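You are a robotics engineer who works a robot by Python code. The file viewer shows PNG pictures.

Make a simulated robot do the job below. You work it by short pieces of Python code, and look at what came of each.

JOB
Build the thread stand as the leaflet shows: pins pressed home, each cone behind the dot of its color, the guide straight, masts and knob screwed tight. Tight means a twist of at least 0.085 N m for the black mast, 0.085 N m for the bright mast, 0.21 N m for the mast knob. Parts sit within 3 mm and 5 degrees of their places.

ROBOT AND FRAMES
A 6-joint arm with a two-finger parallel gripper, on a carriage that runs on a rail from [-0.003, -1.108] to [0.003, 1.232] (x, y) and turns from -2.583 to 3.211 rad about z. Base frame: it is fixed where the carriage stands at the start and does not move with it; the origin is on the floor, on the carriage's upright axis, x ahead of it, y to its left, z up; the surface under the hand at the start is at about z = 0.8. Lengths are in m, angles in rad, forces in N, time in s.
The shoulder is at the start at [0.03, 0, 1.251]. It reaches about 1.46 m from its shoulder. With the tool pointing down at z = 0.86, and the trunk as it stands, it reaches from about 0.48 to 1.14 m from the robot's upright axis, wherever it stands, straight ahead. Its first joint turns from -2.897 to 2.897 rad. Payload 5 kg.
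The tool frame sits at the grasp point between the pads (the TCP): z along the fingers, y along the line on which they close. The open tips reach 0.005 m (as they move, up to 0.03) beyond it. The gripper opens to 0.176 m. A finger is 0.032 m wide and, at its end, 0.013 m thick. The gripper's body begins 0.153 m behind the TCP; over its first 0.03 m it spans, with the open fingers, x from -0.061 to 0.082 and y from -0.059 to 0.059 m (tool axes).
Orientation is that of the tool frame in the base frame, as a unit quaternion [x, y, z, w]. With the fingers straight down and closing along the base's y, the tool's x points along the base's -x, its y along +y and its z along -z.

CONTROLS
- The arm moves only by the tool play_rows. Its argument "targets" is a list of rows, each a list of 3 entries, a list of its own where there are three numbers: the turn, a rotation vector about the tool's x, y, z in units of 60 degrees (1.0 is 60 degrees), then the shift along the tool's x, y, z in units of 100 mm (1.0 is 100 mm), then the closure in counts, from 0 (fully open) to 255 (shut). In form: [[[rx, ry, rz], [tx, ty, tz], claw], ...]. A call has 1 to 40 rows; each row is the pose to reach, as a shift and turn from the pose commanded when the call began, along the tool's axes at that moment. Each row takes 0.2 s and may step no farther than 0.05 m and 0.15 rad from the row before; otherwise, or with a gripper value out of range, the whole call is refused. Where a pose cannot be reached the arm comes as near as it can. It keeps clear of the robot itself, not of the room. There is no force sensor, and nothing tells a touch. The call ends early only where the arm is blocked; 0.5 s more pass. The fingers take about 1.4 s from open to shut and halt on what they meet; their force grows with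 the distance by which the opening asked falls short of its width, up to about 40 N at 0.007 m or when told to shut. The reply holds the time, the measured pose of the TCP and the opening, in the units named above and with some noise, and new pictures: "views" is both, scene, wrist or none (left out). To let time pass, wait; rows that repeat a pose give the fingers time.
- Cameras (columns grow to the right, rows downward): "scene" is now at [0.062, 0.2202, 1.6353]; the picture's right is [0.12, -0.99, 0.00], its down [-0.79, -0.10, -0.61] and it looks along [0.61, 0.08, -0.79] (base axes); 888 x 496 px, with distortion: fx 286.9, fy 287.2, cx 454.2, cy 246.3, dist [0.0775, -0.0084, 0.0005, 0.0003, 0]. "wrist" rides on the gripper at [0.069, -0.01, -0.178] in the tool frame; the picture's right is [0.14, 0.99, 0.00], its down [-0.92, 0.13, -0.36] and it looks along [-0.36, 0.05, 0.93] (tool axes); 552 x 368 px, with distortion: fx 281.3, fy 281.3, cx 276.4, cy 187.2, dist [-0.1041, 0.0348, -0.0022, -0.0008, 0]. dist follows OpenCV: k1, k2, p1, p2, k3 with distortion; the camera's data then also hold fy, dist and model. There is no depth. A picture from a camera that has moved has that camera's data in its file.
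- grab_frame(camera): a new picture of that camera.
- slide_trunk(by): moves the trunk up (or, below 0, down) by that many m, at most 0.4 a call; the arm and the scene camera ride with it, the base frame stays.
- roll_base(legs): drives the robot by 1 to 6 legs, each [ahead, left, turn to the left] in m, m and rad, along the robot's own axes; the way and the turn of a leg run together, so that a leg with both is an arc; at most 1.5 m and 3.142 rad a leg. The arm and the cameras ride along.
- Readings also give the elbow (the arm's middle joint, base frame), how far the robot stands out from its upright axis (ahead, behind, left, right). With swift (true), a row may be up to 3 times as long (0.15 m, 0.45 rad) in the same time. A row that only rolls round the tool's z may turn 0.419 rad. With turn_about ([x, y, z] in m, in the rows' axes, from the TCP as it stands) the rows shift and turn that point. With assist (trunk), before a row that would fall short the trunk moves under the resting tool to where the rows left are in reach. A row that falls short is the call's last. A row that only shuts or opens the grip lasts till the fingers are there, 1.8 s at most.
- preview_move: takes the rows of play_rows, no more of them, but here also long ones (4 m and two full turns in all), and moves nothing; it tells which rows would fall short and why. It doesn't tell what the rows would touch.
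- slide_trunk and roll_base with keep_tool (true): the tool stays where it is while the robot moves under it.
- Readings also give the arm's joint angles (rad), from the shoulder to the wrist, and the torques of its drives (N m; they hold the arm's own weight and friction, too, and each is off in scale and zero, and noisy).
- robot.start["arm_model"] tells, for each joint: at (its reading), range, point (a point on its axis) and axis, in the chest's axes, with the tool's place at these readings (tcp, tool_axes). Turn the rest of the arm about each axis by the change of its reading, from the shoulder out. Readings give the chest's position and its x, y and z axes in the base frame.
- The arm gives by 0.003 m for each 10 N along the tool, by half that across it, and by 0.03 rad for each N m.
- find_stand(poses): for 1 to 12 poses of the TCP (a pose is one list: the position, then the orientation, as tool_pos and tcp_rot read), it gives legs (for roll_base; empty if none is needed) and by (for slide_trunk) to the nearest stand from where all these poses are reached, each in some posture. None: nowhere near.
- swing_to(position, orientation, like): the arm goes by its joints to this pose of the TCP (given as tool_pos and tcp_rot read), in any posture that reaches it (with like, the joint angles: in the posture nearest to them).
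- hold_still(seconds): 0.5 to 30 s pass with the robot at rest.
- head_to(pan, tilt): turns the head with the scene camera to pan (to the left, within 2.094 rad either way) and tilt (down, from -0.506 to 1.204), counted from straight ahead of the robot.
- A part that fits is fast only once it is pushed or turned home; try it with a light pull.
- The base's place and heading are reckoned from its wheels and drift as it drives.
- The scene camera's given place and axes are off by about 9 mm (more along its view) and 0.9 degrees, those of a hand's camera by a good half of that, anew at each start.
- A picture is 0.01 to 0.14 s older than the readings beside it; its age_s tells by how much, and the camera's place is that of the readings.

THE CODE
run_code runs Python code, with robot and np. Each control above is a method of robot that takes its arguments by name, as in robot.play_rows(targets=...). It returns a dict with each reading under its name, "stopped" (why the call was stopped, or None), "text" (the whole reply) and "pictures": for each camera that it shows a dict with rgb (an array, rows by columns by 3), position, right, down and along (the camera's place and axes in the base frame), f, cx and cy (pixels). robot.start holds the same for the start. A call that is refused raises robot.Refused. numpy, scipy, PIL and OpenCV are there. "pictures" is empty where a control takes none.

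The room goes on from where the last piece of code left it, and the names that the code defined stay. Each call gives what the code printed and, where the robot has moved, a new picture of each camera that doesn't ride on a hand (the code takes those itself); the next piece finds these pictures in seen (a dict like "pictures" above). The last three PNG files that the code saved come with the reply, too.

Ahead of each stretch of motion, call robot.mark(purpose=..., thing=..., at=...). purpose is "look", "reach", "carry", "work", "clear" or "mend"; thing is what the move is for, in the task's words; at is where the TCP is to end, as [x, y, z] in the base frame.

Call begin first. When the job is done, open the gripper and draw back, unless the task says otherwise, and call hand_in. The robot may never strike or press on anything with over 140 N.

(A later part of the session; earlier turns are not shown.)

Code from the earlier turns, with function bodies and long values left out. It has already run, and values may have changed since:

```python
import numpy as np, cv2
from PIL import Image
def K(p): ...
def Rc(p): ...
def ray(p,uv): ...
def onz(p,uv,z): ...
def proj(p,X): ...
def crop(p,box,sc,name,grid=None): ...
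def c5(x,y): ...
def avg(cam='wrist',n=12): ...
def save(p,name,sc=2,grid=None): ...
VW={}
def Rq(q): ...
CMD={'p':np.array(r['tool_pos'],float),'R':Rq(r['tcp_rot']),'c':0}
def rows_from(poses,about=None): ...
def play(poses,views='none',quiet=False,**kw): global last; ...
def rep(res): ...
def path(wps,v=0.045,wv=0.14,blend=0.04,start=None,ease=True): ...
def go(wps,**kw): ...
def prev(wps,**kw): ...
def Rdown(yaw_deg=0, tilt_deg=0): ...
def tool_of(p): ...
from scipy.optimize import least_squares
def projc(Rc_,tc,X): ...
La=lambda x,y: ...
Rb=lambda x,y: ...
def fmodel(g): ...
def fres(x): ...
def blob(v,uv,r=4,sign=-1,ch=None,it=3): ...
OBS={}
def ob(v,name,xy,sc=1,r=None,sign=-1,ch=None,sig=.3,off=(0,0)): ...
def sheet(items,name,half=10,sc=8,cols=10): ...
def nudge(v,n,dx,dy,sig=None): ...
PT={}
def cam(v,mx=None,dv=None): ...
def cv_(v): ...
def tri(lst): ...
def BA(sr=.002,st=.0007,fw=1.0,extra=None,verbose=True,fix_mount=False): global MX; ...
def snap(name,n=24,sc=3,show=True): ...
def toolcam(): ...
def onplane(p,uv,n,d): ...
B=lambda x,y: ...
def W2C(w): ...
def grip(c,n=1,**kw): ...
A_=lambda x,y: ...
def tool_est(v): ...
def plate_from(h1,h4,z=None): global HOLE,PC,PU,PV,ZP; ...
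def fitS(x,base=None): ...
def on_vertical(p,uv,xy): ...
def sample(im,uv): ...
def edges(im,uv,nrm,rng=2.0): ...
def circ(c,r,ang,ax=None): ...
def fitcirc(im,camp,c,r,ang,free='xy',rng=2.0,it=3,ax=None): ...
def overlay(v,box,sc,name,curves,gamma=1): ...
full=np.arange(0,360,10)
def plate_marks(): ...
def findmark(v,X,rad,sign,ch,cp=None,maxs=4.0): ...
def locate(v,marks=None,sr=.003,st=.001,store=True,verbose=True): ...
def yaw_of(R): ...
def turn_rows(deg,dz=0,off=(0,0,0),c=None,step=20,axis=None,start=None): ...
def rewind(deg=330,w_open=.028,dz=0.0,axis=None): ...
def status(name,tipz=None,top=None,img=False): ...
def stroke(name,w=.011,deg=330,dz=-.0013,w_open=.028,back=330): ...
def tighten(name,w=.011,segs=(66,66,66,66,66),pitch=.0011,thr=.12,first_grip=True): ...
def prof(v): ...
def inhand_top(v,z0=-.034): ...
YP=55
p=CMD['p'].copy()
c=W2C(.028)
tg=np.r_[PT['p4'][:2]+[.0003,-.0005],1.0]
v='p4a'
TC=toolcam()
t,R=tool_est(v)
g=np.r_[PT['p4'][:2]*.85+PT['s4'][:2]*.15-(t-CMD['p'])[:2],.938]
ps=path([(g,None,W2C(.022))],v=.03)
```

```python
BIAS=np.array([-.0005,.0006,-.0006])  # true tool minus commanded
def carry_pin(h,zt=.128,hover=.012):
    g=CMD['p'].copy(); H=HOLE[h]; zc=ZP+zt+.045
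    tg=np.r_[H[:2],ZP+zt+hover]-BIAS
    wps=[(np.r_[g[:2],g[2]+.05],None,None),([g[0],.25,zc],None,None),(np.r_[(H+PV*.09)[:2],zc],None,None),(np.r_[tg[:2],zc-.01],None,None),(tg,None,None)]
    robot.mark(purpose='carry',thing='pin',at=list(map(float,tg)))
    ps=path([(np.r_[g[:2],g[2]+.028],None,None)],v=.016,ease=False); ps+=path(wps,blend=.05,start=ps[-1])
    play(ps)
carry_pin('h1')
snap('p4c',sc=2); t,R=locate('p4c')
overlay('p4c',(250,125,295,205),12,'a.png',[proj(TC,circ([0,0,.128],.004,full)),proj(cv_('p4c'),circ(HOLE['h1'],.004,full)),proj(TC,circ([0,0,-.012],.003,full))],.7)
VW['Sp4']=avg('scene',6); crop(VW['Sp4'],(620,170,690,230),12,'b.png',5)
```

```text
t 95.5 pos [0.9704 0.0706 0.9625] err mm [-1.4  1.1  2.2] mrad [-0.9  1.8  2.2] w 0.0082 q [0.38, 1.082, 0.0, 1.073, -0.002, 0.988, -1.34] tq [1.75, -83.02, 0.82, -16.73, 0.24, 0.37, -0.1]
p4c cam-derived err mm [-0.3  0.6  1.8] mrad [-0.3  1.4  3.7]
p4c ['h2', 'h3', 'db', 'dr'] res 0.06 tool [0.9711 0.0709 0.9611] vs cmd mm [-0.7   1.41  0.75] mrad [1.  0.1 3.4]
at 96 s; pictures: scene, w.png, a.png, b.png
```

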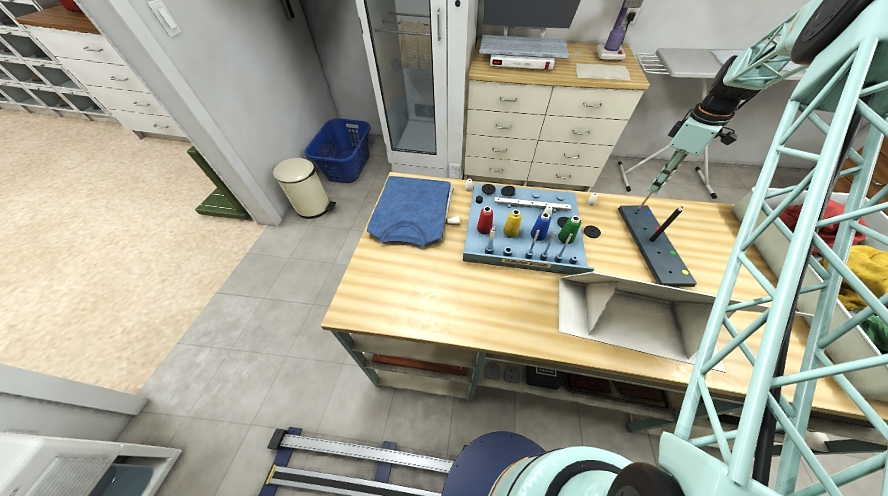

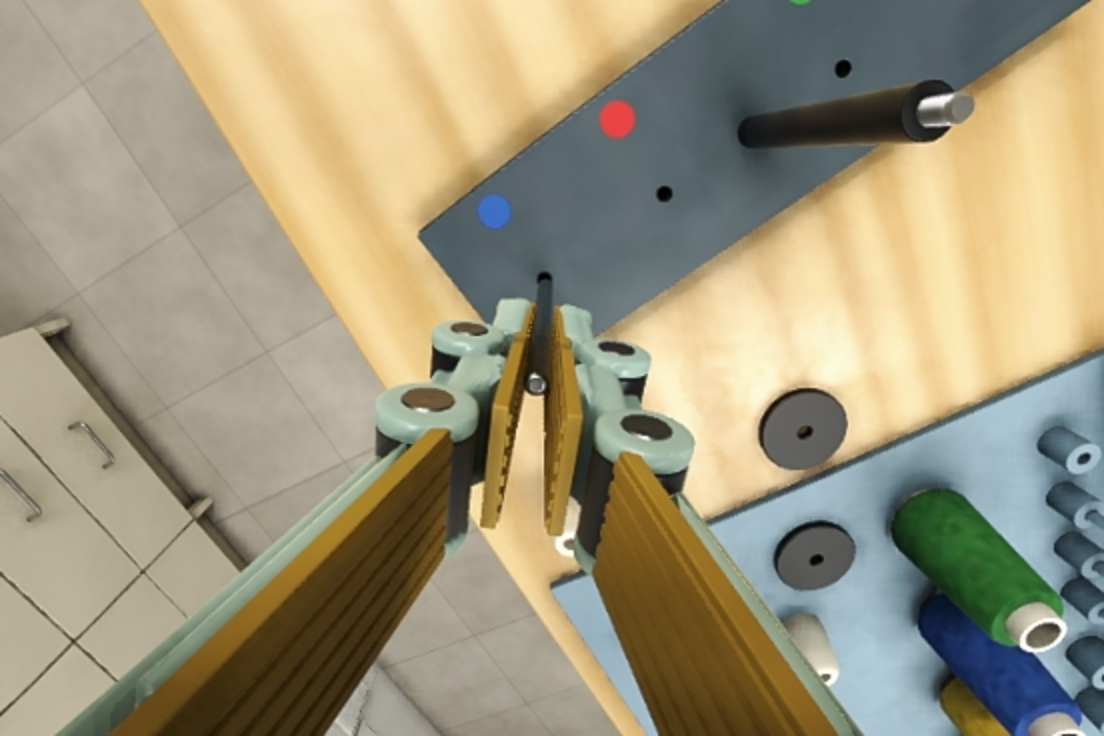

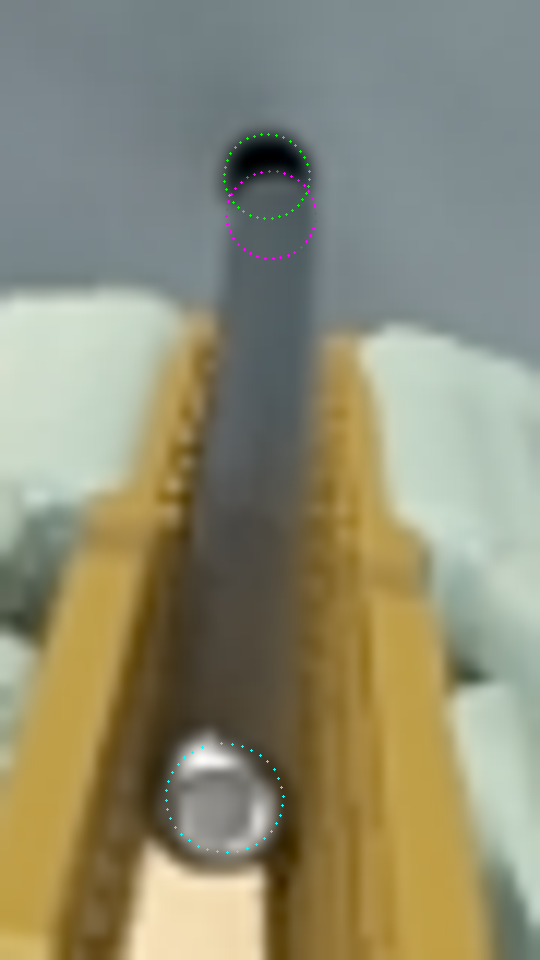

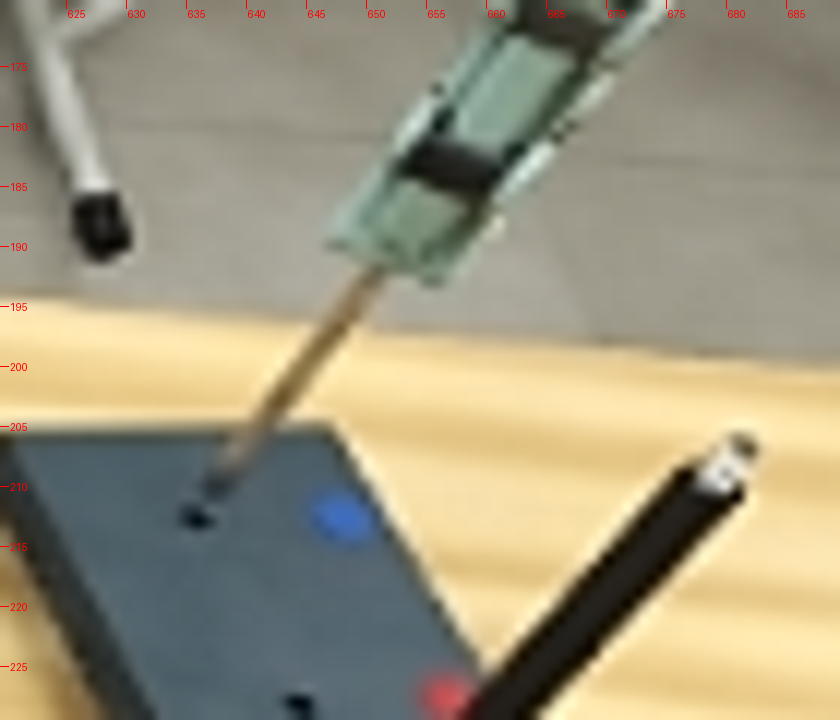

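```python
def fit_rod(v,zb,r,zs,x0=(0,0),arc=50,rng=1.6):
    """lower end of a held rod: y from its side edges, x from the end's arc"""
    im=VW[v]['rgb']; c=np.array([x0[0],x0[1],zb])
    for it in range(3):
        ang=np.arange(-arc,arc+1,5.); uv=proj(TC,circ(c,r,ang)); tg=proj(TC,circ(c,r,ang+1))-uv; nr=np.c_[tg[:,1],-tg[:,0]]; nr/=np.linalg.norm(nr,axis=1,keepdims=True)
        e,G=edges(im,uv,nr,rng)
        side=lambda c:np.array([[c[0]*z/zb,c[1]+s*r,z] for z in zs for s in(-1,1)])
        us=proj(TC,side(c)); ns=np.tile([1.,0],(len(us),1)); es,Gs=edges(im,us,ns,rng)
        f=lambda x:np.r_[((proj(TC,circ([x[0],x[1],zb],r,ang))-e)*nr).sum(1)*.7,(proj(TC,side(x))-es)[:,0]]
        s_=least_squares(f,c[:2],x_scale=1e-3,loss='soft_l1',f_scale=.3); c[:2]=s_.x; rng=1.2
    return c,np.round(np.median(np.abs(s_.fun)),2)
tip,e=fit_rod('p4c',.127,.004,np.linspace(.095,.118,8)); print(tip,e)
t,R=tool_est('p4c'); w_=t+R.apply(tip); print('tip',w_,'err mm',(HOLE['h1']-w_)*1e3)
def feed(h,v,tip,depth,steps=(.5,.8,1.)):
    t,R=tool_est(v); w_=t+R.apply(tip); e=HOLE[h]-w_ if isinstance(h,str) else h-w_; p=CMD['p'].copy()
    return [(p+np.r_[e[:2],(e[2]-depth)*f],CMD['R'],CMD['c']) for f in steps]
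ps=feed('h1','p4c',tip,.005,(.25,.55,.8,1.))
robot.mark(purpose='carry',thing='pin',at=list(map(float,ps[-1][0])))
play(ps); snap('p4d',show=False); t,R=locate('p4d',st=.002,store=False); print('tip',t+R.apply(tip)-HOLE['h1'])
overlay('p4d',(250,125,295,205),12,'a.png',[proj(TC,circ(tip,.004,full)),proj(cv_('p4d'),circ(HOLE['h1'],.004,full)),proj(TC,circ([0,0,-.012],.003,full))],.7)
```

```text
[-0.0001  0.0002  0.127 ] 0.11
tip [0.9709 0.0712 0.8341] err mm [  0.3544  -1.1696 -14.3506]
t 96.6 pos [0.9697 0.0688 0.9445] err mm [-2.4  0.5  3.5] mrad [-0.1  4.5  2.2] w 0.0082 q [0.384, 1.103, 0.0, 1.065, 0.0, 0.977, -1.344] tq [2.39, -78.47, 1.45, -14.36, 0.11, 0.17, -0.35]
p4d cam-derived err mm [0.2 0.1 3.5] mrad [0.8 2.6 3.6]
p4d ['h2', 'h3', 'db', 'dr'] res 0.06 tool [0.9713 0.0691 0.9428] vs cmd mm [-0.84  0.78  1.8 ] mrad [1.  2.6 3.4]
tip [-0.0005 -0.0006 -0.0039]
at 97 s; pictures: scene, a.png
```

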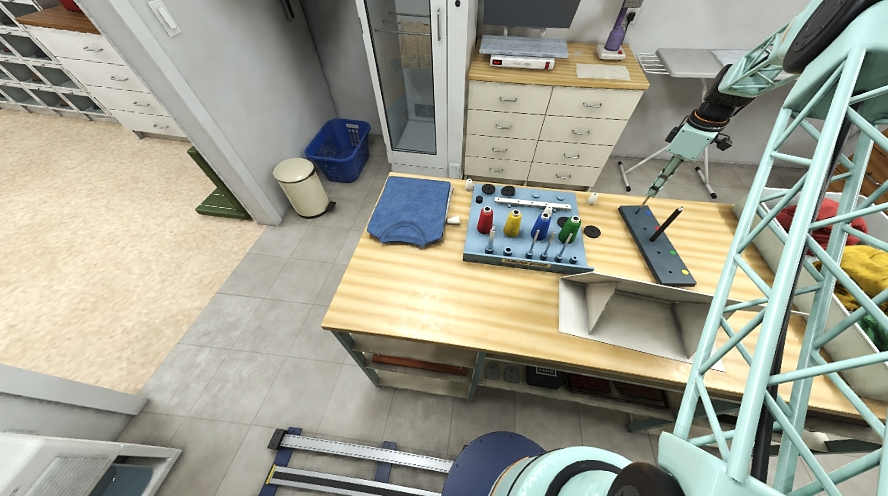

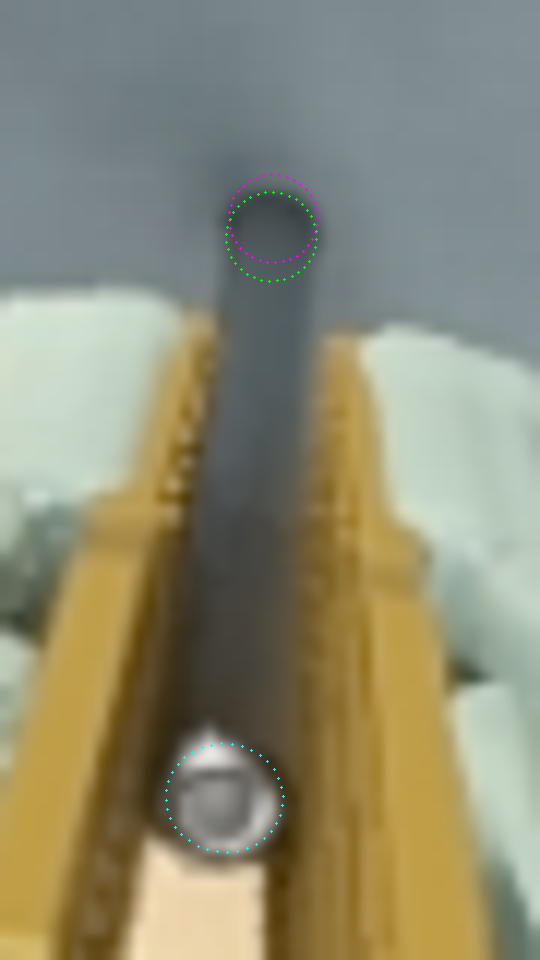

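```python
def pin_top(v,z0=-.012):
    c,r_,e=fitcirc(VW[v]['rgb'],TC,[-.0003,-.0003,z0],.0027,full,'xyr'); return np.round(c[:2]*1e3,2),round(r_*1e3,2),round(e,2)
def press(dz,name,dxy=(0,0),rate=.003):
    p=CMD['p'].copy(); n=int(np.ceil(abs(dz)/rate))
    play([(p+np.r_[np.array(dxy)*min(1,(i+1)/2),-dz*(i+1)/n],CMD['R'],CMD['c']) for i in range(n)])
    snap(name,n=12,show=False); return locate(name,st=.002,store=False)
robot.mark(purpose='work',thing='pin',at=list(map(float,CMD['p']-[0,0,.008])))
t,R=press(.008,'p4e',dxy=(.0002,.0003)); print('tip',t+R.apply(tip)-HOLE['h1'])
Image.fromarray(np.hstack([np.array(crop(255*(VW[v]['rgb']/255)**.7,(255,135,285,205),12,'t.png',5)) for v in['p4c','p4d','p4e']])).save('t.png')
```

```text
t 97.6 pos [0.9727 0.0686 0.9386] err mm [ 0.4 -0.   5.6] mrad [-1.8  3.5  2.2] w 0.0082 q [0.382, 1.108, 0.0, 1.065, -0.003, 0.97, -1.34] tq [2.73, -73.8, 1.18, -13.9, 0.39, -0.16, -0.3]
p4e cam-derived err mm [-0.   0.4  5.6] mrad [-1.8  3.4  4.2]
p4e ['h2', 'h3', 'db', 'dr'] res 0.03 tool [0.9717 0.0692 0.9371] vs cmd mm [-0.62  0.64  4.08] mrad [-1.7  3.   3.2]
tip [-0.0001 -0.0008 -0.0097]
at 98 s; pictures: scene, t.png
```

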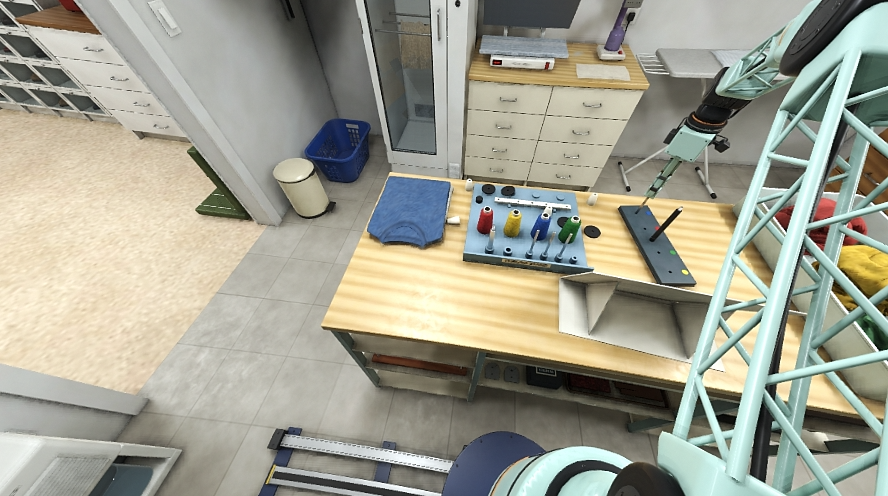

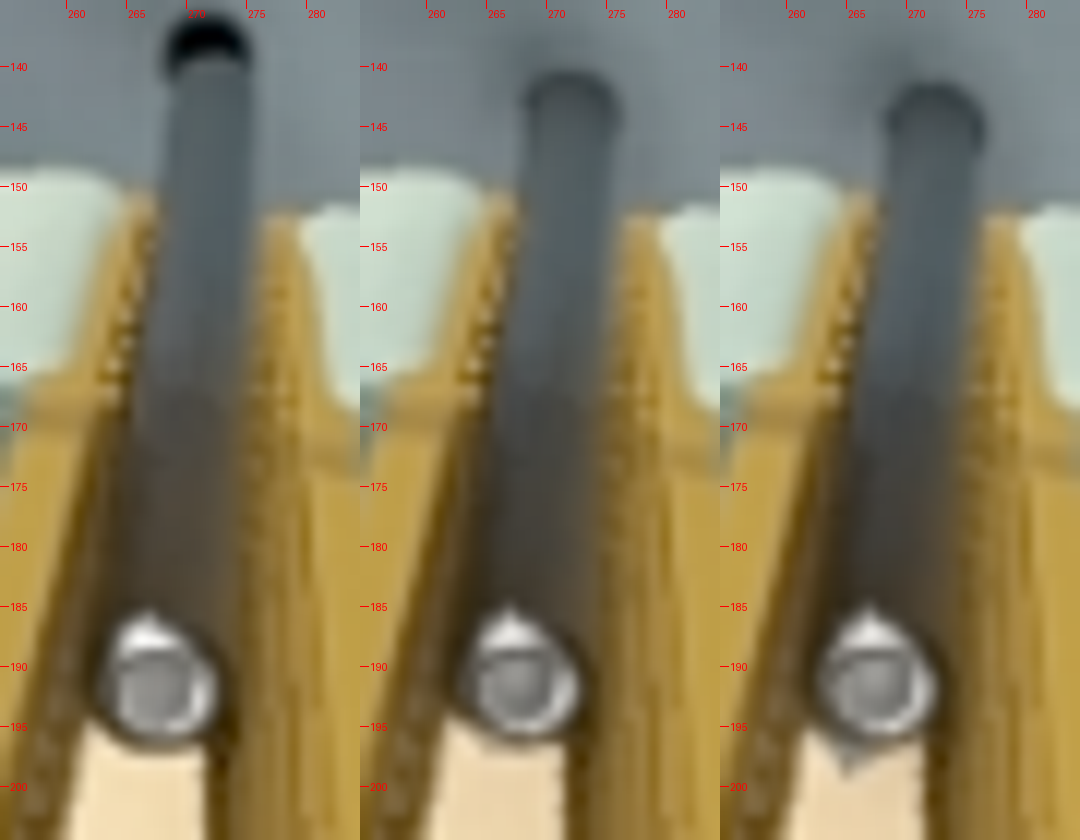

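```python
robot.mark(purpose='work',thing='pin',at=list(map(float,CMD['p']-[0,0,.006])))
t,R=press(.006,'p4f',dxy=(.0,.0003)); print('tip',t+R.apply(tip)-HOLE['h1'])
Image.fromarray(np.hstack([np.array(crop(255*(VW[v]['rgb']/255)**.7,(255,135,285,205),12,'t.png',5)) for v in['p4e','p4f']])).save('t.png')
```

```text
t 98.2 pos [0.9732 0.0688 0.9384] err mm [ 0.9 -0.1 11.4] mrad [-1.8  3.5  2.2] w 0.0082 q [0.382, 1.11, 0.0, 1.063, -0.003, 0.97, -1.34] tq [2.71, -62.46, 0.69, -8.3, 0.26, -0.24, -0.14]
p4f cam-derived err mm [ 0.5  0.2 11.3] mrad [-2.5  3.5  1.9]
p4f ['h2', 'h3', 'db', 'dr'] res 0.03 tool [0.9723 0.0695 0.937 ] vs cmd mm [-0.    0.63  9.96] mrad [-2.3  2.6  2.8]
tip [ 0.0006 -0.0006 -0.0098]
at 98 s; pictures: scene, t.png
```

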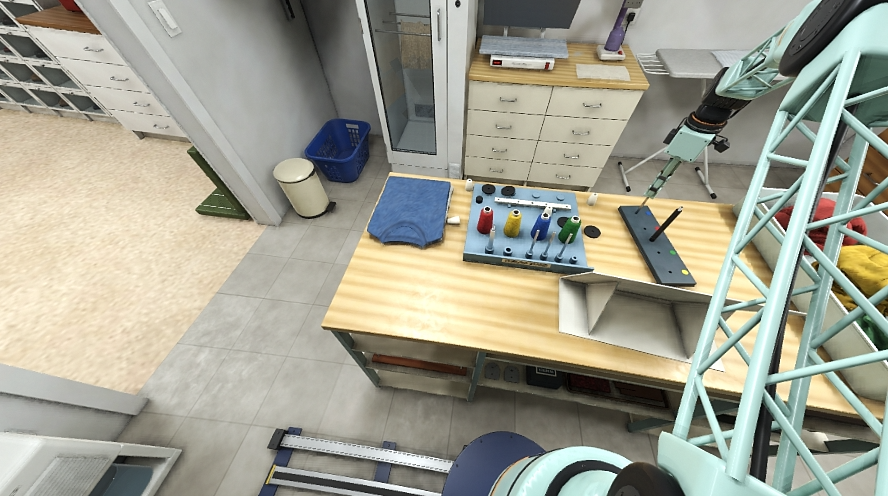

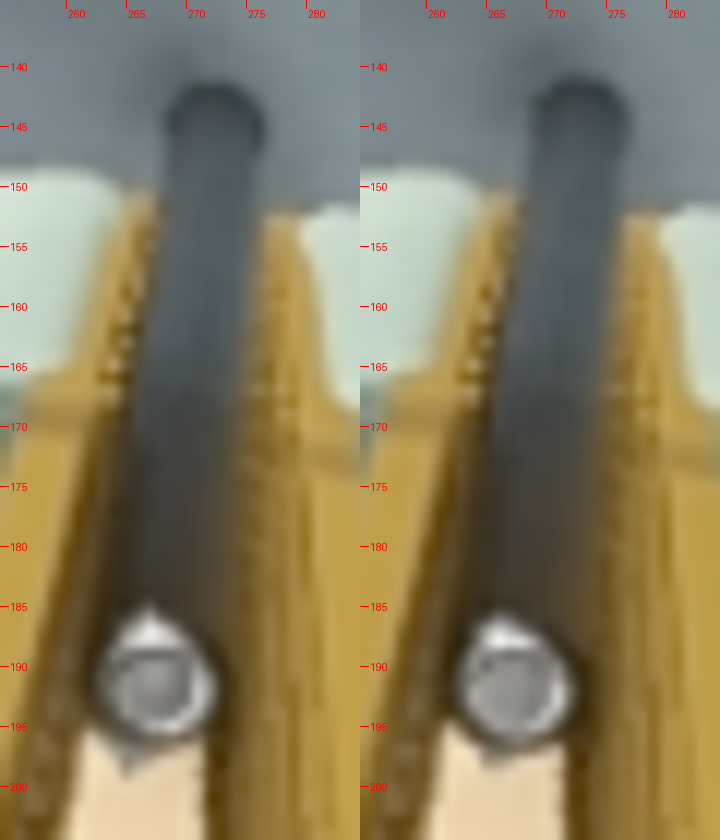

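```python
robot.mark(purpose='work',thing='pin',at=list(map(float,CMD['p']-[0,0,.007])))
t,R=press(.007,'p4g',dxy=(-.0005,.0003),rate=.0035); print('tip',t+R.apply(tip)-HOLE['h1'])
Image.fromarray(np.hstack([np.array(crop(255*(VW[v]['rgb']/255)**.7,(255,135,285,205),12,'t.png',5)) for v in['p4f','p4g']])).save('t.png')
```

```text
t 98.9 pos [0.9716 0.069  0.9334] err mm [-0.2 -0.2 13.4] mrad [-0.9 -2.7  2.2] w 0.0082 q [0.382, 1.112, 0.0, 1.07, 0.0, 0.958, -1.342] tq [1.53, -59.95, 0.94, -6.83, 0.17, -0.01, -0.28]
p4g cam-derived err mm [ 1.4 -0.7 14.8] mrad [-0.7 -4.   1.6]
p4g ['h2', 'h3', 'db', 'dr'] res 0.05 tool [0.9719 0.0696 0.9324] vs cmd mm [ 0.1   0.44 12.44] mrad [-0.2 -3.8  1.9]
tip [ 0.001  -0.0002 -0.0143]
at 99 s; pictures: scene, t.png
```

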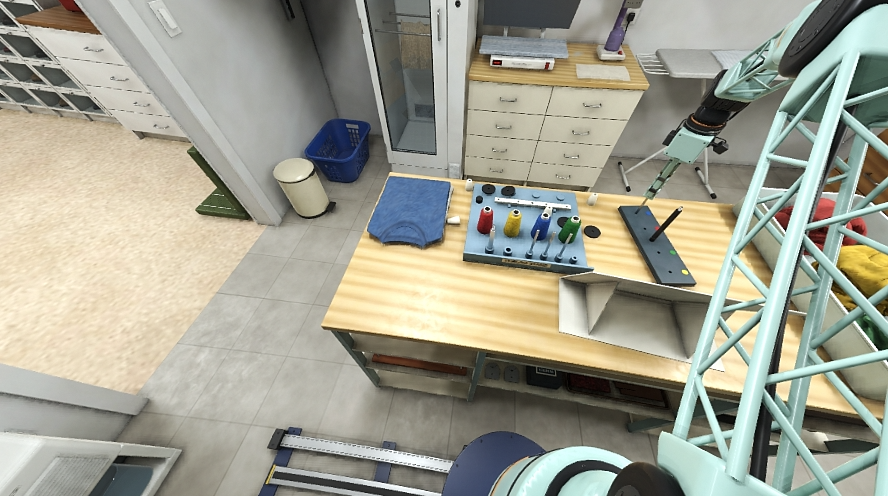

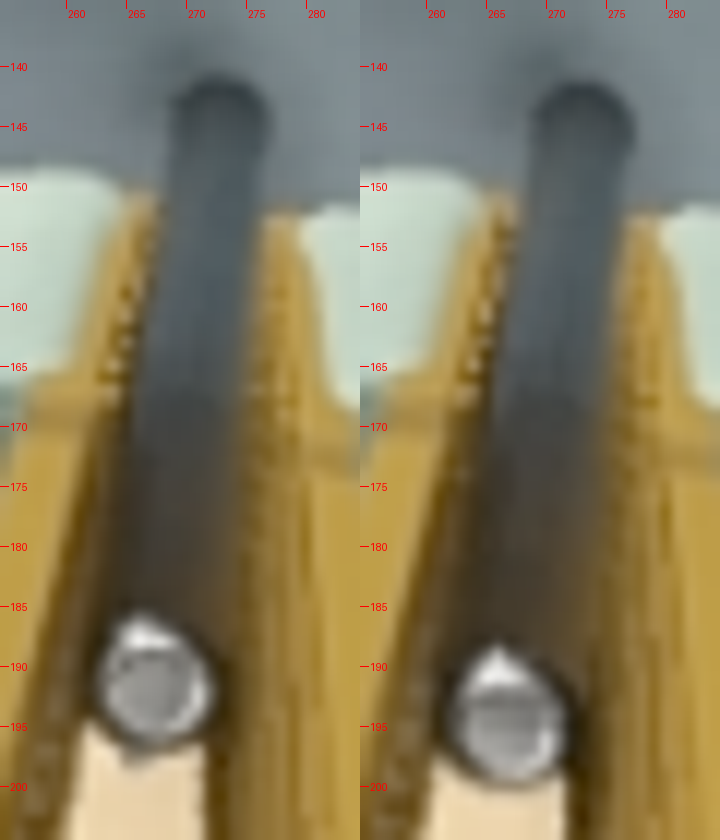

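```python
robot.mark(purpose='work',thing='pin',at=list(map(float,CMD['p']+[0,0,.015])))
t,R=press(-.015,'p4h',dxy=(-.0003,0),rate=.005); print('tip',t+R.apply(tip-[0,0,.0046])-HOLE['h1'])
Image.fromarray(np.hstack([np.array(crop(255*(VW[v]['rgb']/255)**.7,(255,135,285,205),12,'t.png',5)) for v in['p4g','p4h']])).save('t.png')
```

```text
t 99.8 pos [0.9709 0.0691 0.9337] err mm [-0.6 -0.1 -1.3] mrad [ 0.1 -4.5  2.2] w 0.0082 q [0.382, 1.107, 0.0, 1.082, 0.0, 0.951, -1.342] tq [0.62, -85.74, 1.81, -17.26, 0.12, 0.6, -0.33]
p4h cam-derived err mm [ 0.1  0.5 -1.7] mrad [ 0.7 -3.9  3.6]
p4h ['h2', 'h3', 'db', 'dr'] res 0.05 tool [0.9707 0.0698 0.9325] vs cmd mm [-0.81  0.6  -2.45] mrad [ 0.8 -4.7  2.8]
tip [-0.0001  0.0001 -0.0096]
at 100 s; pictures: scene, t.png
```

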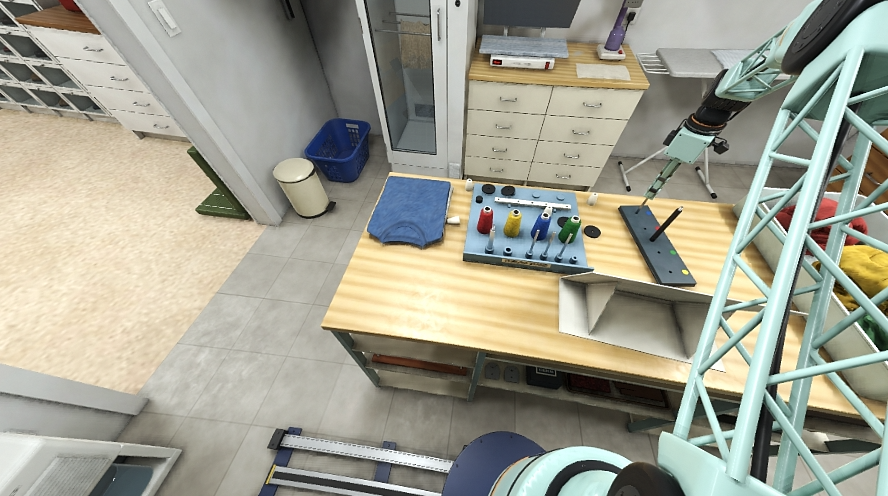

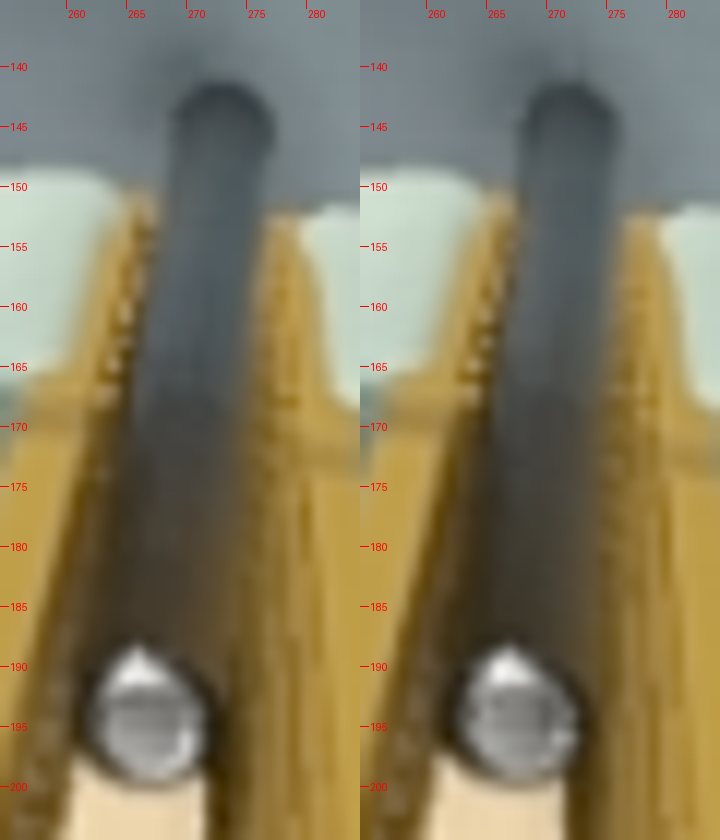

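```python
print([(n,(PT[n]-PC)@np.c_[PU,PV]) for n in('pcFL','pcNR')])
def box_edges(z,inset=0,n=60):
    a,b=.1775-inset,.06-inset; cs=[PC+a*PU+b*PV,PC-a*PU+b*PV,PC-a*PU-b*PV,PC+a*PU-b*PV]
    return np.array([cs[i]+(cs[(i+1)%4]-cs[i])*f+[0,0,z] for i in range(4) for f in np.linspace(0,1,n)])
def side_profile(v,u,zs=np.arange(.004,-.026,-.001),side=1,cp=None):
    cp=cp or cv_(v); return zs,np.array([sample(VW[v]['rgb'],proj(cp,[PC+uu*PU+side*.06*PV+[0,0,z] for uu in u])).mean(0) for z in zs])
overlay('p4a',(0,0,110,110),10,'a.png',[proj(cv_('p4a'),box_edges(z)) for z in(0,-.01,-.02)],.5)
overlay('tray',(0,70,100,290),5,'b.png',[proj(cv_('tray'),box_edges(z)) for z in(0,-.01,-.02)],.5)
zs,g=side_profile('p4a',np.linspace(.09,.16,30)); print(np.c_[zs*1e3,g].round(0))
```

```text
[('pcFL', array([0.1775, 0.0445])), ('pcNR', array([-0.1778, -0.0604]))]
[[  4. 112.  88.  54.]
 [  3. 114.  88.  52.]
 [  2. 117.  89.  52.]
 [  1. 120.  92.  53.]
 [  0. 125.  96.  56.]
 [ -1. 128.  99.  57.]
 [ -2. 132. 102.  59.]
 [ -3. 135. 104.  61.]
 [ -4. 138. 107.  62.]
 [ -5. 141. 109.  64.]
 [ -6. 143. 112.  66.]
 [ -7. 146. 115.  67.]
 [ -8. 148. 117.  69.]
 [ -9. 150. 119.  70.]
 [-10. 152. 121.  71.]
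 [-11. 154. 123.  72.]
 [-12. 156. 125.  74.]
 [-13. 158. 127.  75.]
 [-14. 161. 130.  77.]
 [-15. 163. 133.  79.]
 [-16. 167. 136.  82.]
 [-17. 170. 140.  85.]
 [-18. 175. 145.  89.]
 [-19. 180. 150.  93.]
 [-20. 186. 156.  98.]
 [-21. 192. 161. 103.]
 [-22. 196. 165. 107.]
 [-23. 200. 169. 110.]
 [-24. 203. 172. 113.]
 [-25. 205. 174. 115.]]
at 100 s; pictures: a.png, b.png
```

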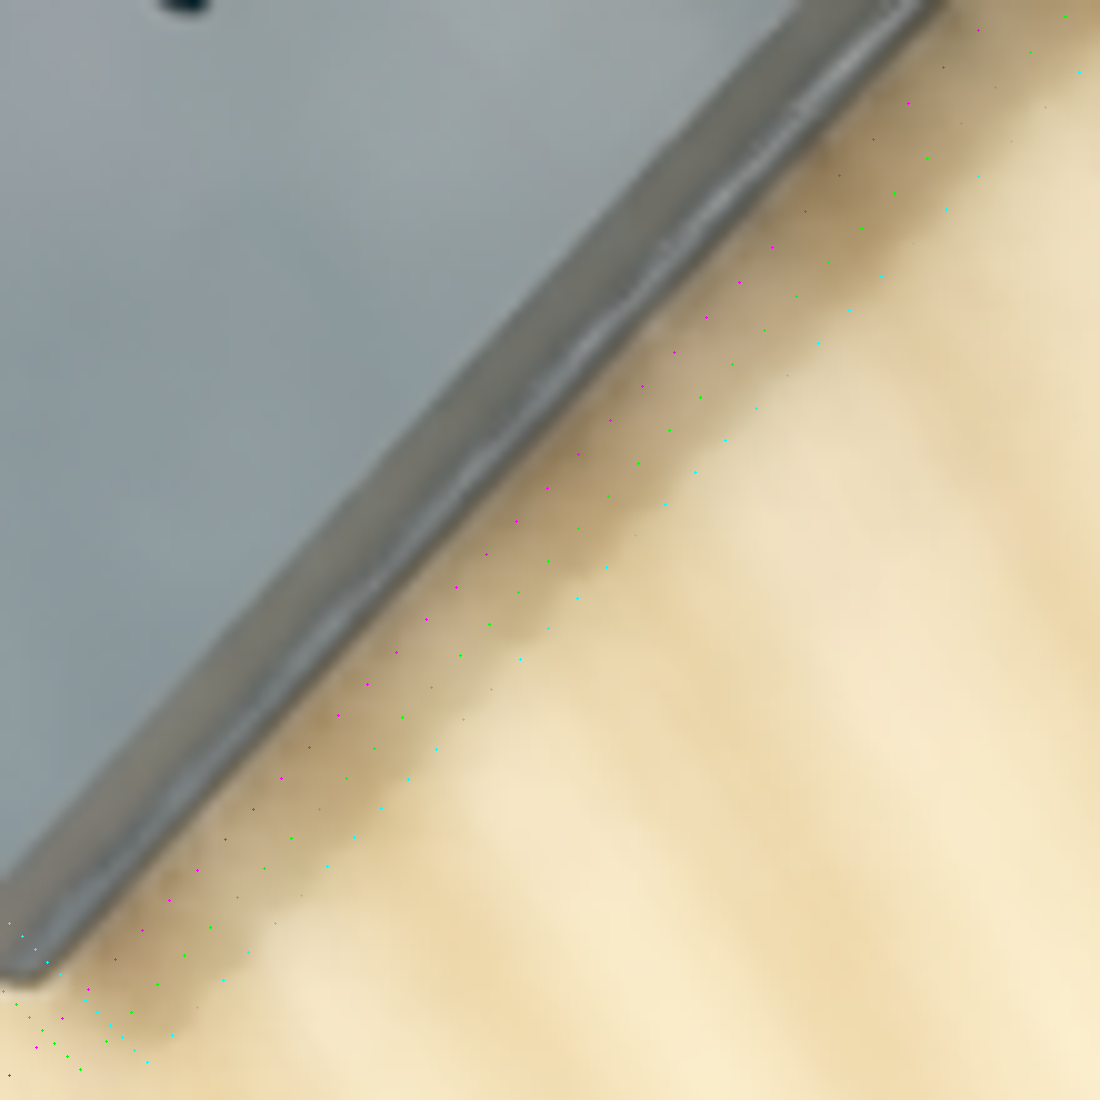

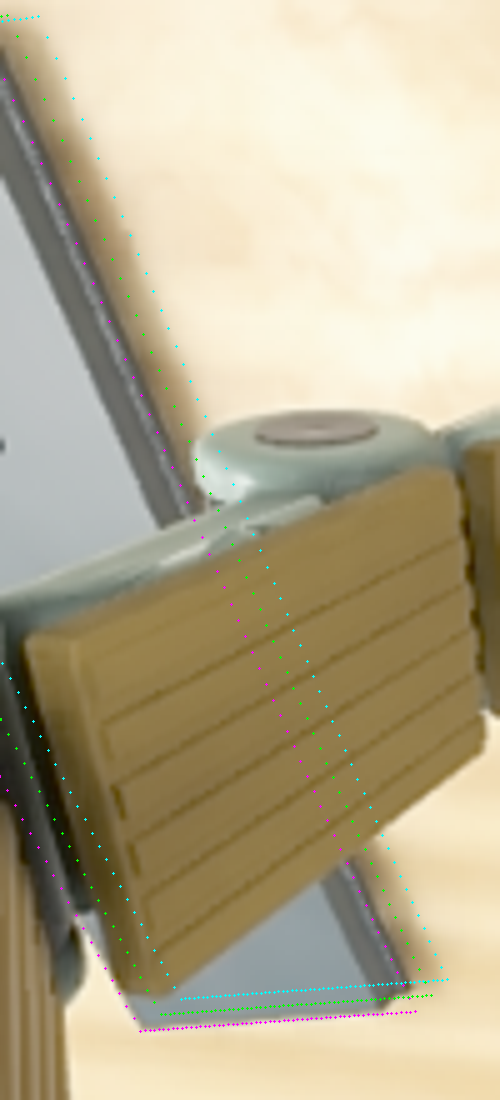

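```python
zs=np.arange(.004,-.026,-.001)
for v,u in(('p4a',np.linspace(.09,.16,30)),('tray',np.linspace(-.1,-.04,30))):
    g=np.array([sample(VW[v]['rgb'],proj(cv_(v),[PC+uu*PU+.045*PV+[0,0,z] for uu in u])).mean() for z in zs]); print(v,list(zip((zs*1e3).round().astype(int).tolist(),g.round().astype(int).tolist())))
```

```text
p4a [(4, 86), (3, 86), (2, 86), (1, 83), (0, 76), (-1, 65), (-2, 58), (-3, 56), (-4, 56), (-5, 56), (-6, 55), (-7, 54), (-8, 52), (-9, 50), (-10, 48), (-11, 47), (-12, 47), (-13, 50), (-14, 54), (-15, 56), (-16, 53), (-17, 45), (-18, 40), (-19, 42), (-20, 53), (-21, 67), (-22, 77), (-23, 80), (-24, 81), (-25, 82)]
tray [(4, 150), (3, 151), (2, 151), (1, 141), (0, 112), (-1, 74), (-2, 50), (-3, 43), (-4, 43), (-5, 44), (-6, 44), (-7, 44), (-8, 42), (-9, 40), (-10, 41), (-11, 48), (-12, 61), (-13, 66), (-14, 60), (-15, 48), (-16, 38), (-17, 33), (-18, 36), (-19, 45), (-20, 53), (-21, 58), (-22, 61), (-23, 64), (-24, 69), (-25, 75)]
at 100 s; pictures: none, as the robot has not moved
```

```python
p=CMD['p'].copy(); R_=CMD['R']; c=W2C(.018)
robot.mark(purpose='work',thing='pin',at=[float(p[0]),float(p[1]),0.979])
p[2]=.932
ps=[(p,R_,c)]; ps+=path([(np.r_[p[:2],.984],None,c)],v=.03,start=ps[-1])
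play(ps); snap('p4i',show=False); t,R=locate('p4i',store=False); VW['Sa']=avg('scene',6)
top0=fitcirc(VW['p4i']['rgb'],cv_('p4i'),HOLE['h1']+[0,0,.1295],.004,np.arange(0,360,10),'xy'); print(top0)
p[2]=.984
play([(p,R_,255)]+[(np.r_[p[:2],z],R_,255) for z in(.979,.975)]); snap('p4j',n=12,show=False); locate('p4j',store=False,st=.002)
play([(np.r_[p[:2],z],R_,255) for z in(.970,.965,.961,.958)]); snap('p4k',n=12,show=False); locate('p4k',store=False,st=.002)
overlay('p4i',(250,125,295,205),12,'a.png',[proj(cv_('p4i'),circ(HOLE['h1']+[0,0,.1295],.004,full)),proj(cv_('p4i'),circ(HOLE['h1'],.004,full))],.7)
```

```text
t 101.1 pos [0.9687 0.0694 0.9842] err mm [-2.8  0.2  0.2] mrad [-1.8 -0.9  2.2] w 0.0185 q [0.382, 1.059, 0.0, 1.072, -0.002, 1.009, -1.34] tq [1.58, -80.88, 1.63, -16.35, 0.26, 0.42, -0.37]
p4i cam-derived err mm [-1.7  1.4  1.4] mrad [-0.1 -1.1  3.5]
p4i ['h2', 'h3', 'db', 'dr'] res 0.07 tool [0.9704 0.0699 0.9841] vs cmd mm [-1.14  0.7   0.14] mrad [-0.8 -3.   2.7]
(array([0.9726, 0.07  , 0.9492]), 0.004, 0.460374765984581)
t 102.2 pos [0.9714 0.0688 0.9761] err mm [-0.1 -0.4  1.1] mrad [-1.8 -0.9  2.2] w 0.0003 q [0.382, 1.068, 0.0, 1.072, -0.002, 1.002, -1.34] tq [1.69, -77.71, 1.59, -14.84, 0.13, 0.37, -0.22]
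p4j cam-derived err mm [-0.9 -0.3  1.5] mrad [-1.6 -2.   3.1]
p4j ['h2', 'h3', 'db', 'dr'] res 0.03 tool [0.9706 0.07   0.9758] vs cmd mm [-0.97  0.8   0.83] mrad [-1.2 -2.   2.8]
t 103.2 pos [0.9725 0.0698 0.9767] err mm [ 1.   0.6 18.7] mrad [-4.3 -9.   3.2] w 0.0003 q [0.382, 1.072, 0.0, 1.068, -0.002, 0.995, -1.342] tq [2.27, -44.92, 1.74, -1.97, 0.23, 0.57, -0.18]
p4k cam-derived err mm [ 2.2 -0.8 18. ] mrad [ -4.2 -10.2   2.6]
p4k ['h2', 'h3', 'db', 'dr'] res 0.04 tool [0.9725 0.0695 0.9752] vs cmd mm [ 0.94  0.26 17.15] mrad [ -3.7 -10.2   2.9]
at 103 s; pictures: scene, a.png
```

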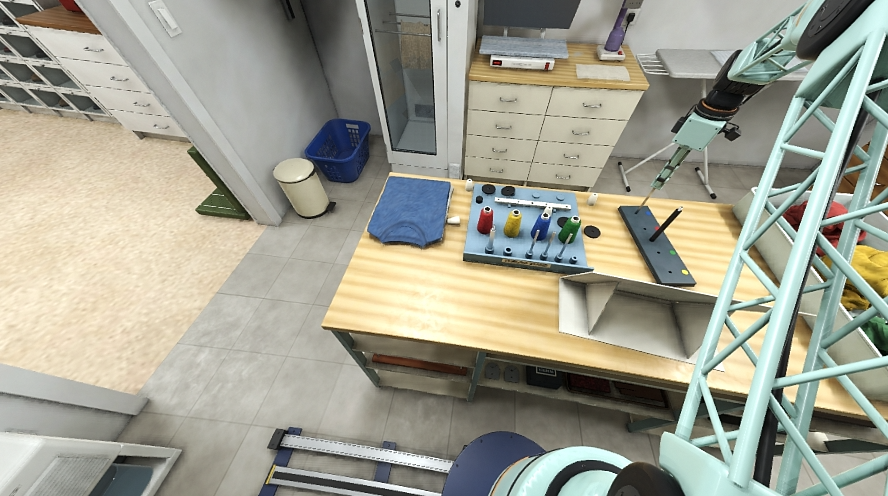

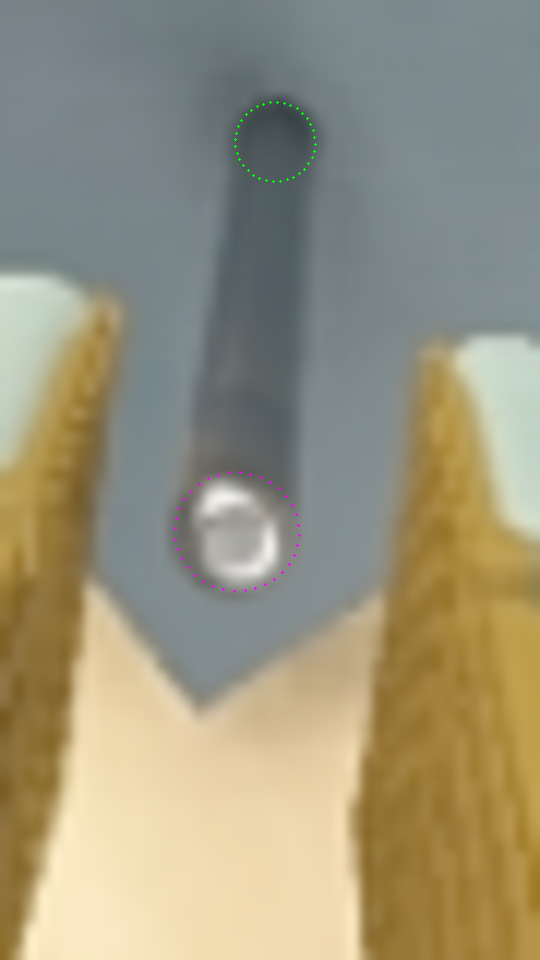

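```python
PT['p3']=onz(cv_('tray'),OBS[('tray','p3')][0],.9495); print(PT['p3'],PT['p2'],PT['p1'])
def fetch_pin(n,first=None):
    p=CMD['p'].copy(); c=W2C(.024); xy=PT[n][:2]*.7+np.array([.7066,{'p3':.3802,'p2':.4302,'p1':.4802}[n]])*.3
    g=np.r_[xy-np.array([-.0008,.0007]),.938]
    robot.mark(purpose='reach',thing='pin',at=list(map(float,g)))
    wps=(first or [])+[(np.r_[g[:2],1.01],Rdown(YP),c),(np.r_[g[:2],.975],None,c)]
    ps=path(wps,blend=.03); ps=ps[:-1]+path([(g,None,W2C(.02))],v=.025,start=ps[-2])
    play(ps+[(g,ps[-1][1],255)])
p=CMD['p'].copy()
fetch_pin('p3',[(np.r_[p[:2],1.02],None,W2C(.004))])
assert .007<last['gripper_width']<.0095
carry_pin('h2'); snap('p3c',sc=2); t,R=locate('p3c')
tip,e=fit_rod('p3c',.127,.004,np.linspace(.095,.118,8)); w_=t+R.apply(tip); print(tip,e,'err mm',(HOLE['h2']-w_)*1e3)
overlay('p3c',(250,125,295,205),12,'a.png',[proj(TC,circ(tip,.004,full)),proj(cv_('p3c'),circ(HOLE['h2'],.004,full)),proj(TC,circ([0,0,-.012],.003,full))],.7)
```

```text
[0.7062 0.3804 0.9495] [0.7063 0.4307 0.9492] [0.7068 0.4803 0.9492]
t 107.3 pos [0.7055 0.3795 0.9363] err mm [-1.6 -0.1 -1.7] mrad [ 0.9 -1.8 -1.3] w 0.0079 q [0.098, 0.747, 0.0, 2.046, -0.002, 0.349, -1.051] tq [2.62, -58.0, 1.37, -6.25, 0.36, 0.33, -0.22]
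t 110.3 pos [0.8923 0.0581 0.9605] err mm [-0.4  1.   0.2] mrad [ 2.7 -0.9 -1.3] w 0.0079 q [0.426, 0.983, 0.0, 1.319, 0.002, 0.841, -1.382] tq [3.18, -80.18, 0.26, -15.97, 0.61, 0.76, -0.54]
p3c cam-derived err mm [ 1.2  1.1 -0.6] mrad [ 4.1 -0.5 -1.7]
p3c ['h3', 'h4', 'db', 'dr', 'dg'] res 0.07 tool [0.8935 0.0585 0.9595] vs cmd mm [ 0.8   1.43 -0.81] mrad [ 4.8  0.5 -0.5]
[-0.0003 -0.0005  0.127 ] 0.08 err mm [ -1.81    -1.3506 -12.7899]
at 110 s; pictures: scene, w.png, a.png
```

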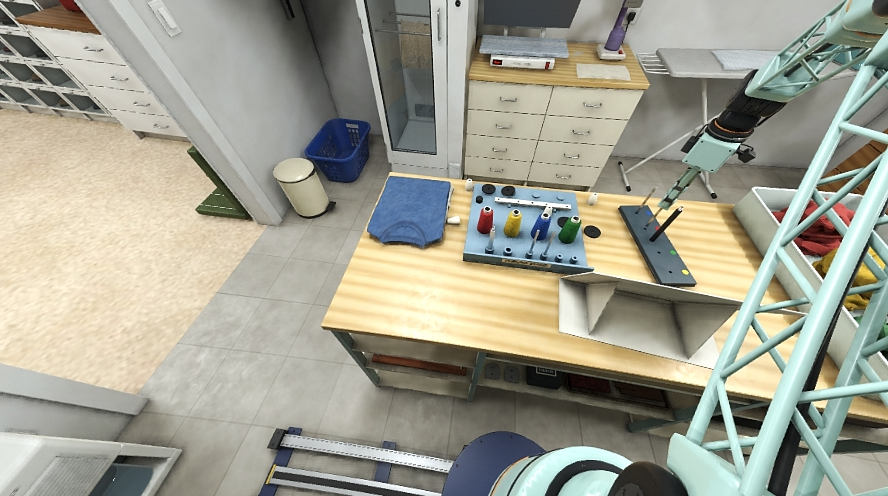

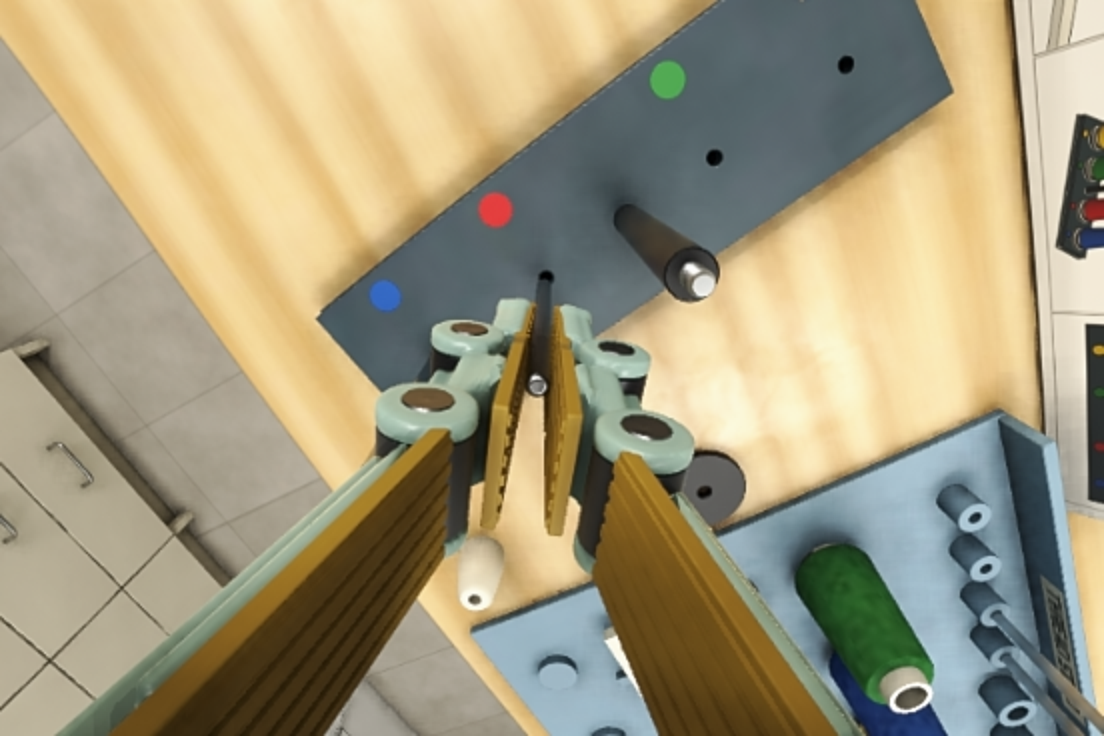

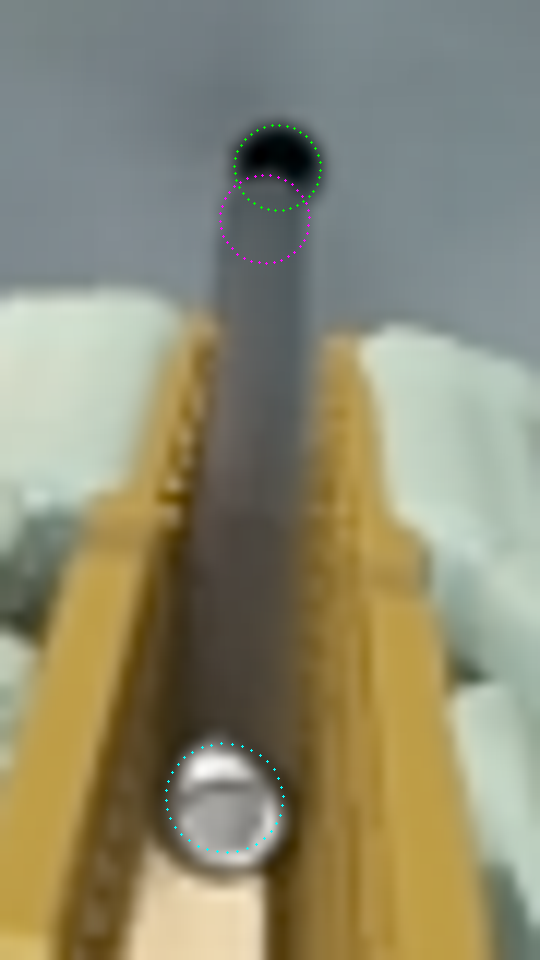

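```python
def pin_slip(va,vb):
    a=VW[va]['rgb'].mean(2)[184:200,261:274].astype(np.float32); b=VW[vb]['rgb'].mean(2)[181:212,258:277].astype(np.float32)
    up=lambda x:cv2.resize(x,None,fx=5,fy=5,interpolation=cv2.INTER_CUBIC)
    m=cv2.matchTemplate(up(b),up(a),cv2.TM_CCOEFF_NORMED); y,x=np.unravel_index(m.argmax(),m.shape); return (y/5-3)/.68*1e-3
def seat_pin(h,n,tip):
    v=n+'c'; t,R=tool_est(v); e=HOLE[h]-(t+R.apply(tip))
    robot.mark(purpose='carry',thing='pin',at=list(map(float,CMD['p']+e-[0,0,.005])))
    if np.linalg.norm(e[:2])>.001:
        play(feed(h,v,tip,-.003,(.5,1.)),quiet=True); v=n+'c2'; snap(v,n=12,show=False); t,R=locate(v,store=False); print('err',(HOLE[h]-(t+R.apply(tip)))*1e3)
        ps=feed(h,v,tip,.005,(.2,.6,1.))
    else: ps=feed(h,v,tip,.005,(.25,.55,.8,1.))
    play(ps); snap(n+'d',n=12,show=False); t,R=locate(n+'d',st=.002,store=False); d=t+R.apply(tip)-HOLE[h]; print('entered',d*1e3,'slip',pin_slip(n+'c',n+'d'))
    if d[2]>-.0022: print('NOT ENTERED'); return False
    robot.mark(purpose='work',thing='pin',at=list(map(float,CMD['p']-[0,0,.014])))
    t,R=press(.014,n+'e',dxy=-d[:2]*.5,rate=.0036); s_=pin_slip(n+'c',n+'e'); print('pressed',(t+R.apply(tip)-HOLE[h])*1e3,'slip',s_)
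    up=(t[2]-CMD['p'][2])+.0035
    t2,R=press(-up,n+'f',rate=.005); print('pulled: rise mm',(t2[2]-t[2])*1e3,'slip',pin_slip(n+'c',n+'f'))
    Image.fromarray(np.hstack([np.array(crop(255*(VW[n+k]['rgb']/255)**.7,(255,135,285,205),10,'t.png',5)) for k in 'cdef'])).save('t.png')
    return True
seat_pin('h2','p3',tip)
```

```text
p3c2 cam-derived err mm [-0.4  0.8 -1.3] mrad [-0.2  0.2 -0.6]
p3c2 ['h3', 'h4', 'db', 'dr', 'dg'] res 0.04 tool [0.8902 0.0574 0.9497] vs cmd mm [-0.73  1.6  -0.88] mrad [ 0.6 -0.5 -0.6]
err [ 1.3976  0.349  -2.9267]
t 111.8 pos [0.8923 0.0578 0.9445] err mm [-0.   1.7  1.9] mrad [ 0.   0.  -1.3] w 0.0079 q [0.426, 0.998, 0.0, 1.325, -0.002, 0.82, -1.381] tq [1.62, -74.02, 2.01, -14.34, 0.36, 0.21, -0.4]
p3d cam-derived err mm [1.4 0.9 0.6] mrad [-0.7  0.9 -3.2]
p3d ['h3', 'h4', 'db', 'dr', 'dg'] res 0.04 tool [0.8919 0.0578 0.9435] vs cmd mm [-0.4   1.67  0.84] mrad [-0.3  0.7 -0.9]
entered [ 0.1847 -0.0549 -3.2796] slip 0.0
t 112.9 pos [0.8918 0.0564 0.9368] err mm [-0.4  0.3  8.2] mrad [ 1.8 -3.5 -1.3] w 0.0079 q [0.428, 1.005, 0.0, 1.326, 0.003, 0.808, -1.386] tq [2.0, -60.69, -0.06, -9.03, -0.12, -0.11, -0.18]
p3e cam-derived err mm [0.7 0.6 9. ] mrad [ 0.6 -4.6  0.1]
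p3e ['h3', 'h4', 'db', 'dr', 'dg'] res 0.03 tool [0.8922 0.0571 0.9358] vs cmd mm [-0.04  0.96  7.21] mrad [ 1.  -4.6 -0.3]
pressed [  1.1195  -0.5746 -10.903 ] slip 0.0002941176470588238
t 113.9 pos [0.8915 0.0564 0.9369] err mm [-0.7  0.3 -2.4] mrad [ 0.9 -1.8 -1.3] w 0.0079 q [0.426, 1.004, 0.0, 1.328, 0.0, 0.81, -1.382] tq [2.28, -83.01, 0.99, -16.46, 0.05, 0.46, -0.33]
p3f cam-derived err mm [ 0.1  1.1 -3.1] mrad [ 0.6 -2.4 -1.9]
p3f ['h3', 'h4', 'db', 'dr', 'dg'] res 0.05 tool [0.8918 0.057  0.936 ] vs cmd mm [-0.45  0.91 -3.31] mrad [ 0.8 -2.2 -1.1]
pulled: rise mm 0.1884554025941565 slip 0.0
at 114 s; pictures: scene, t.png
```

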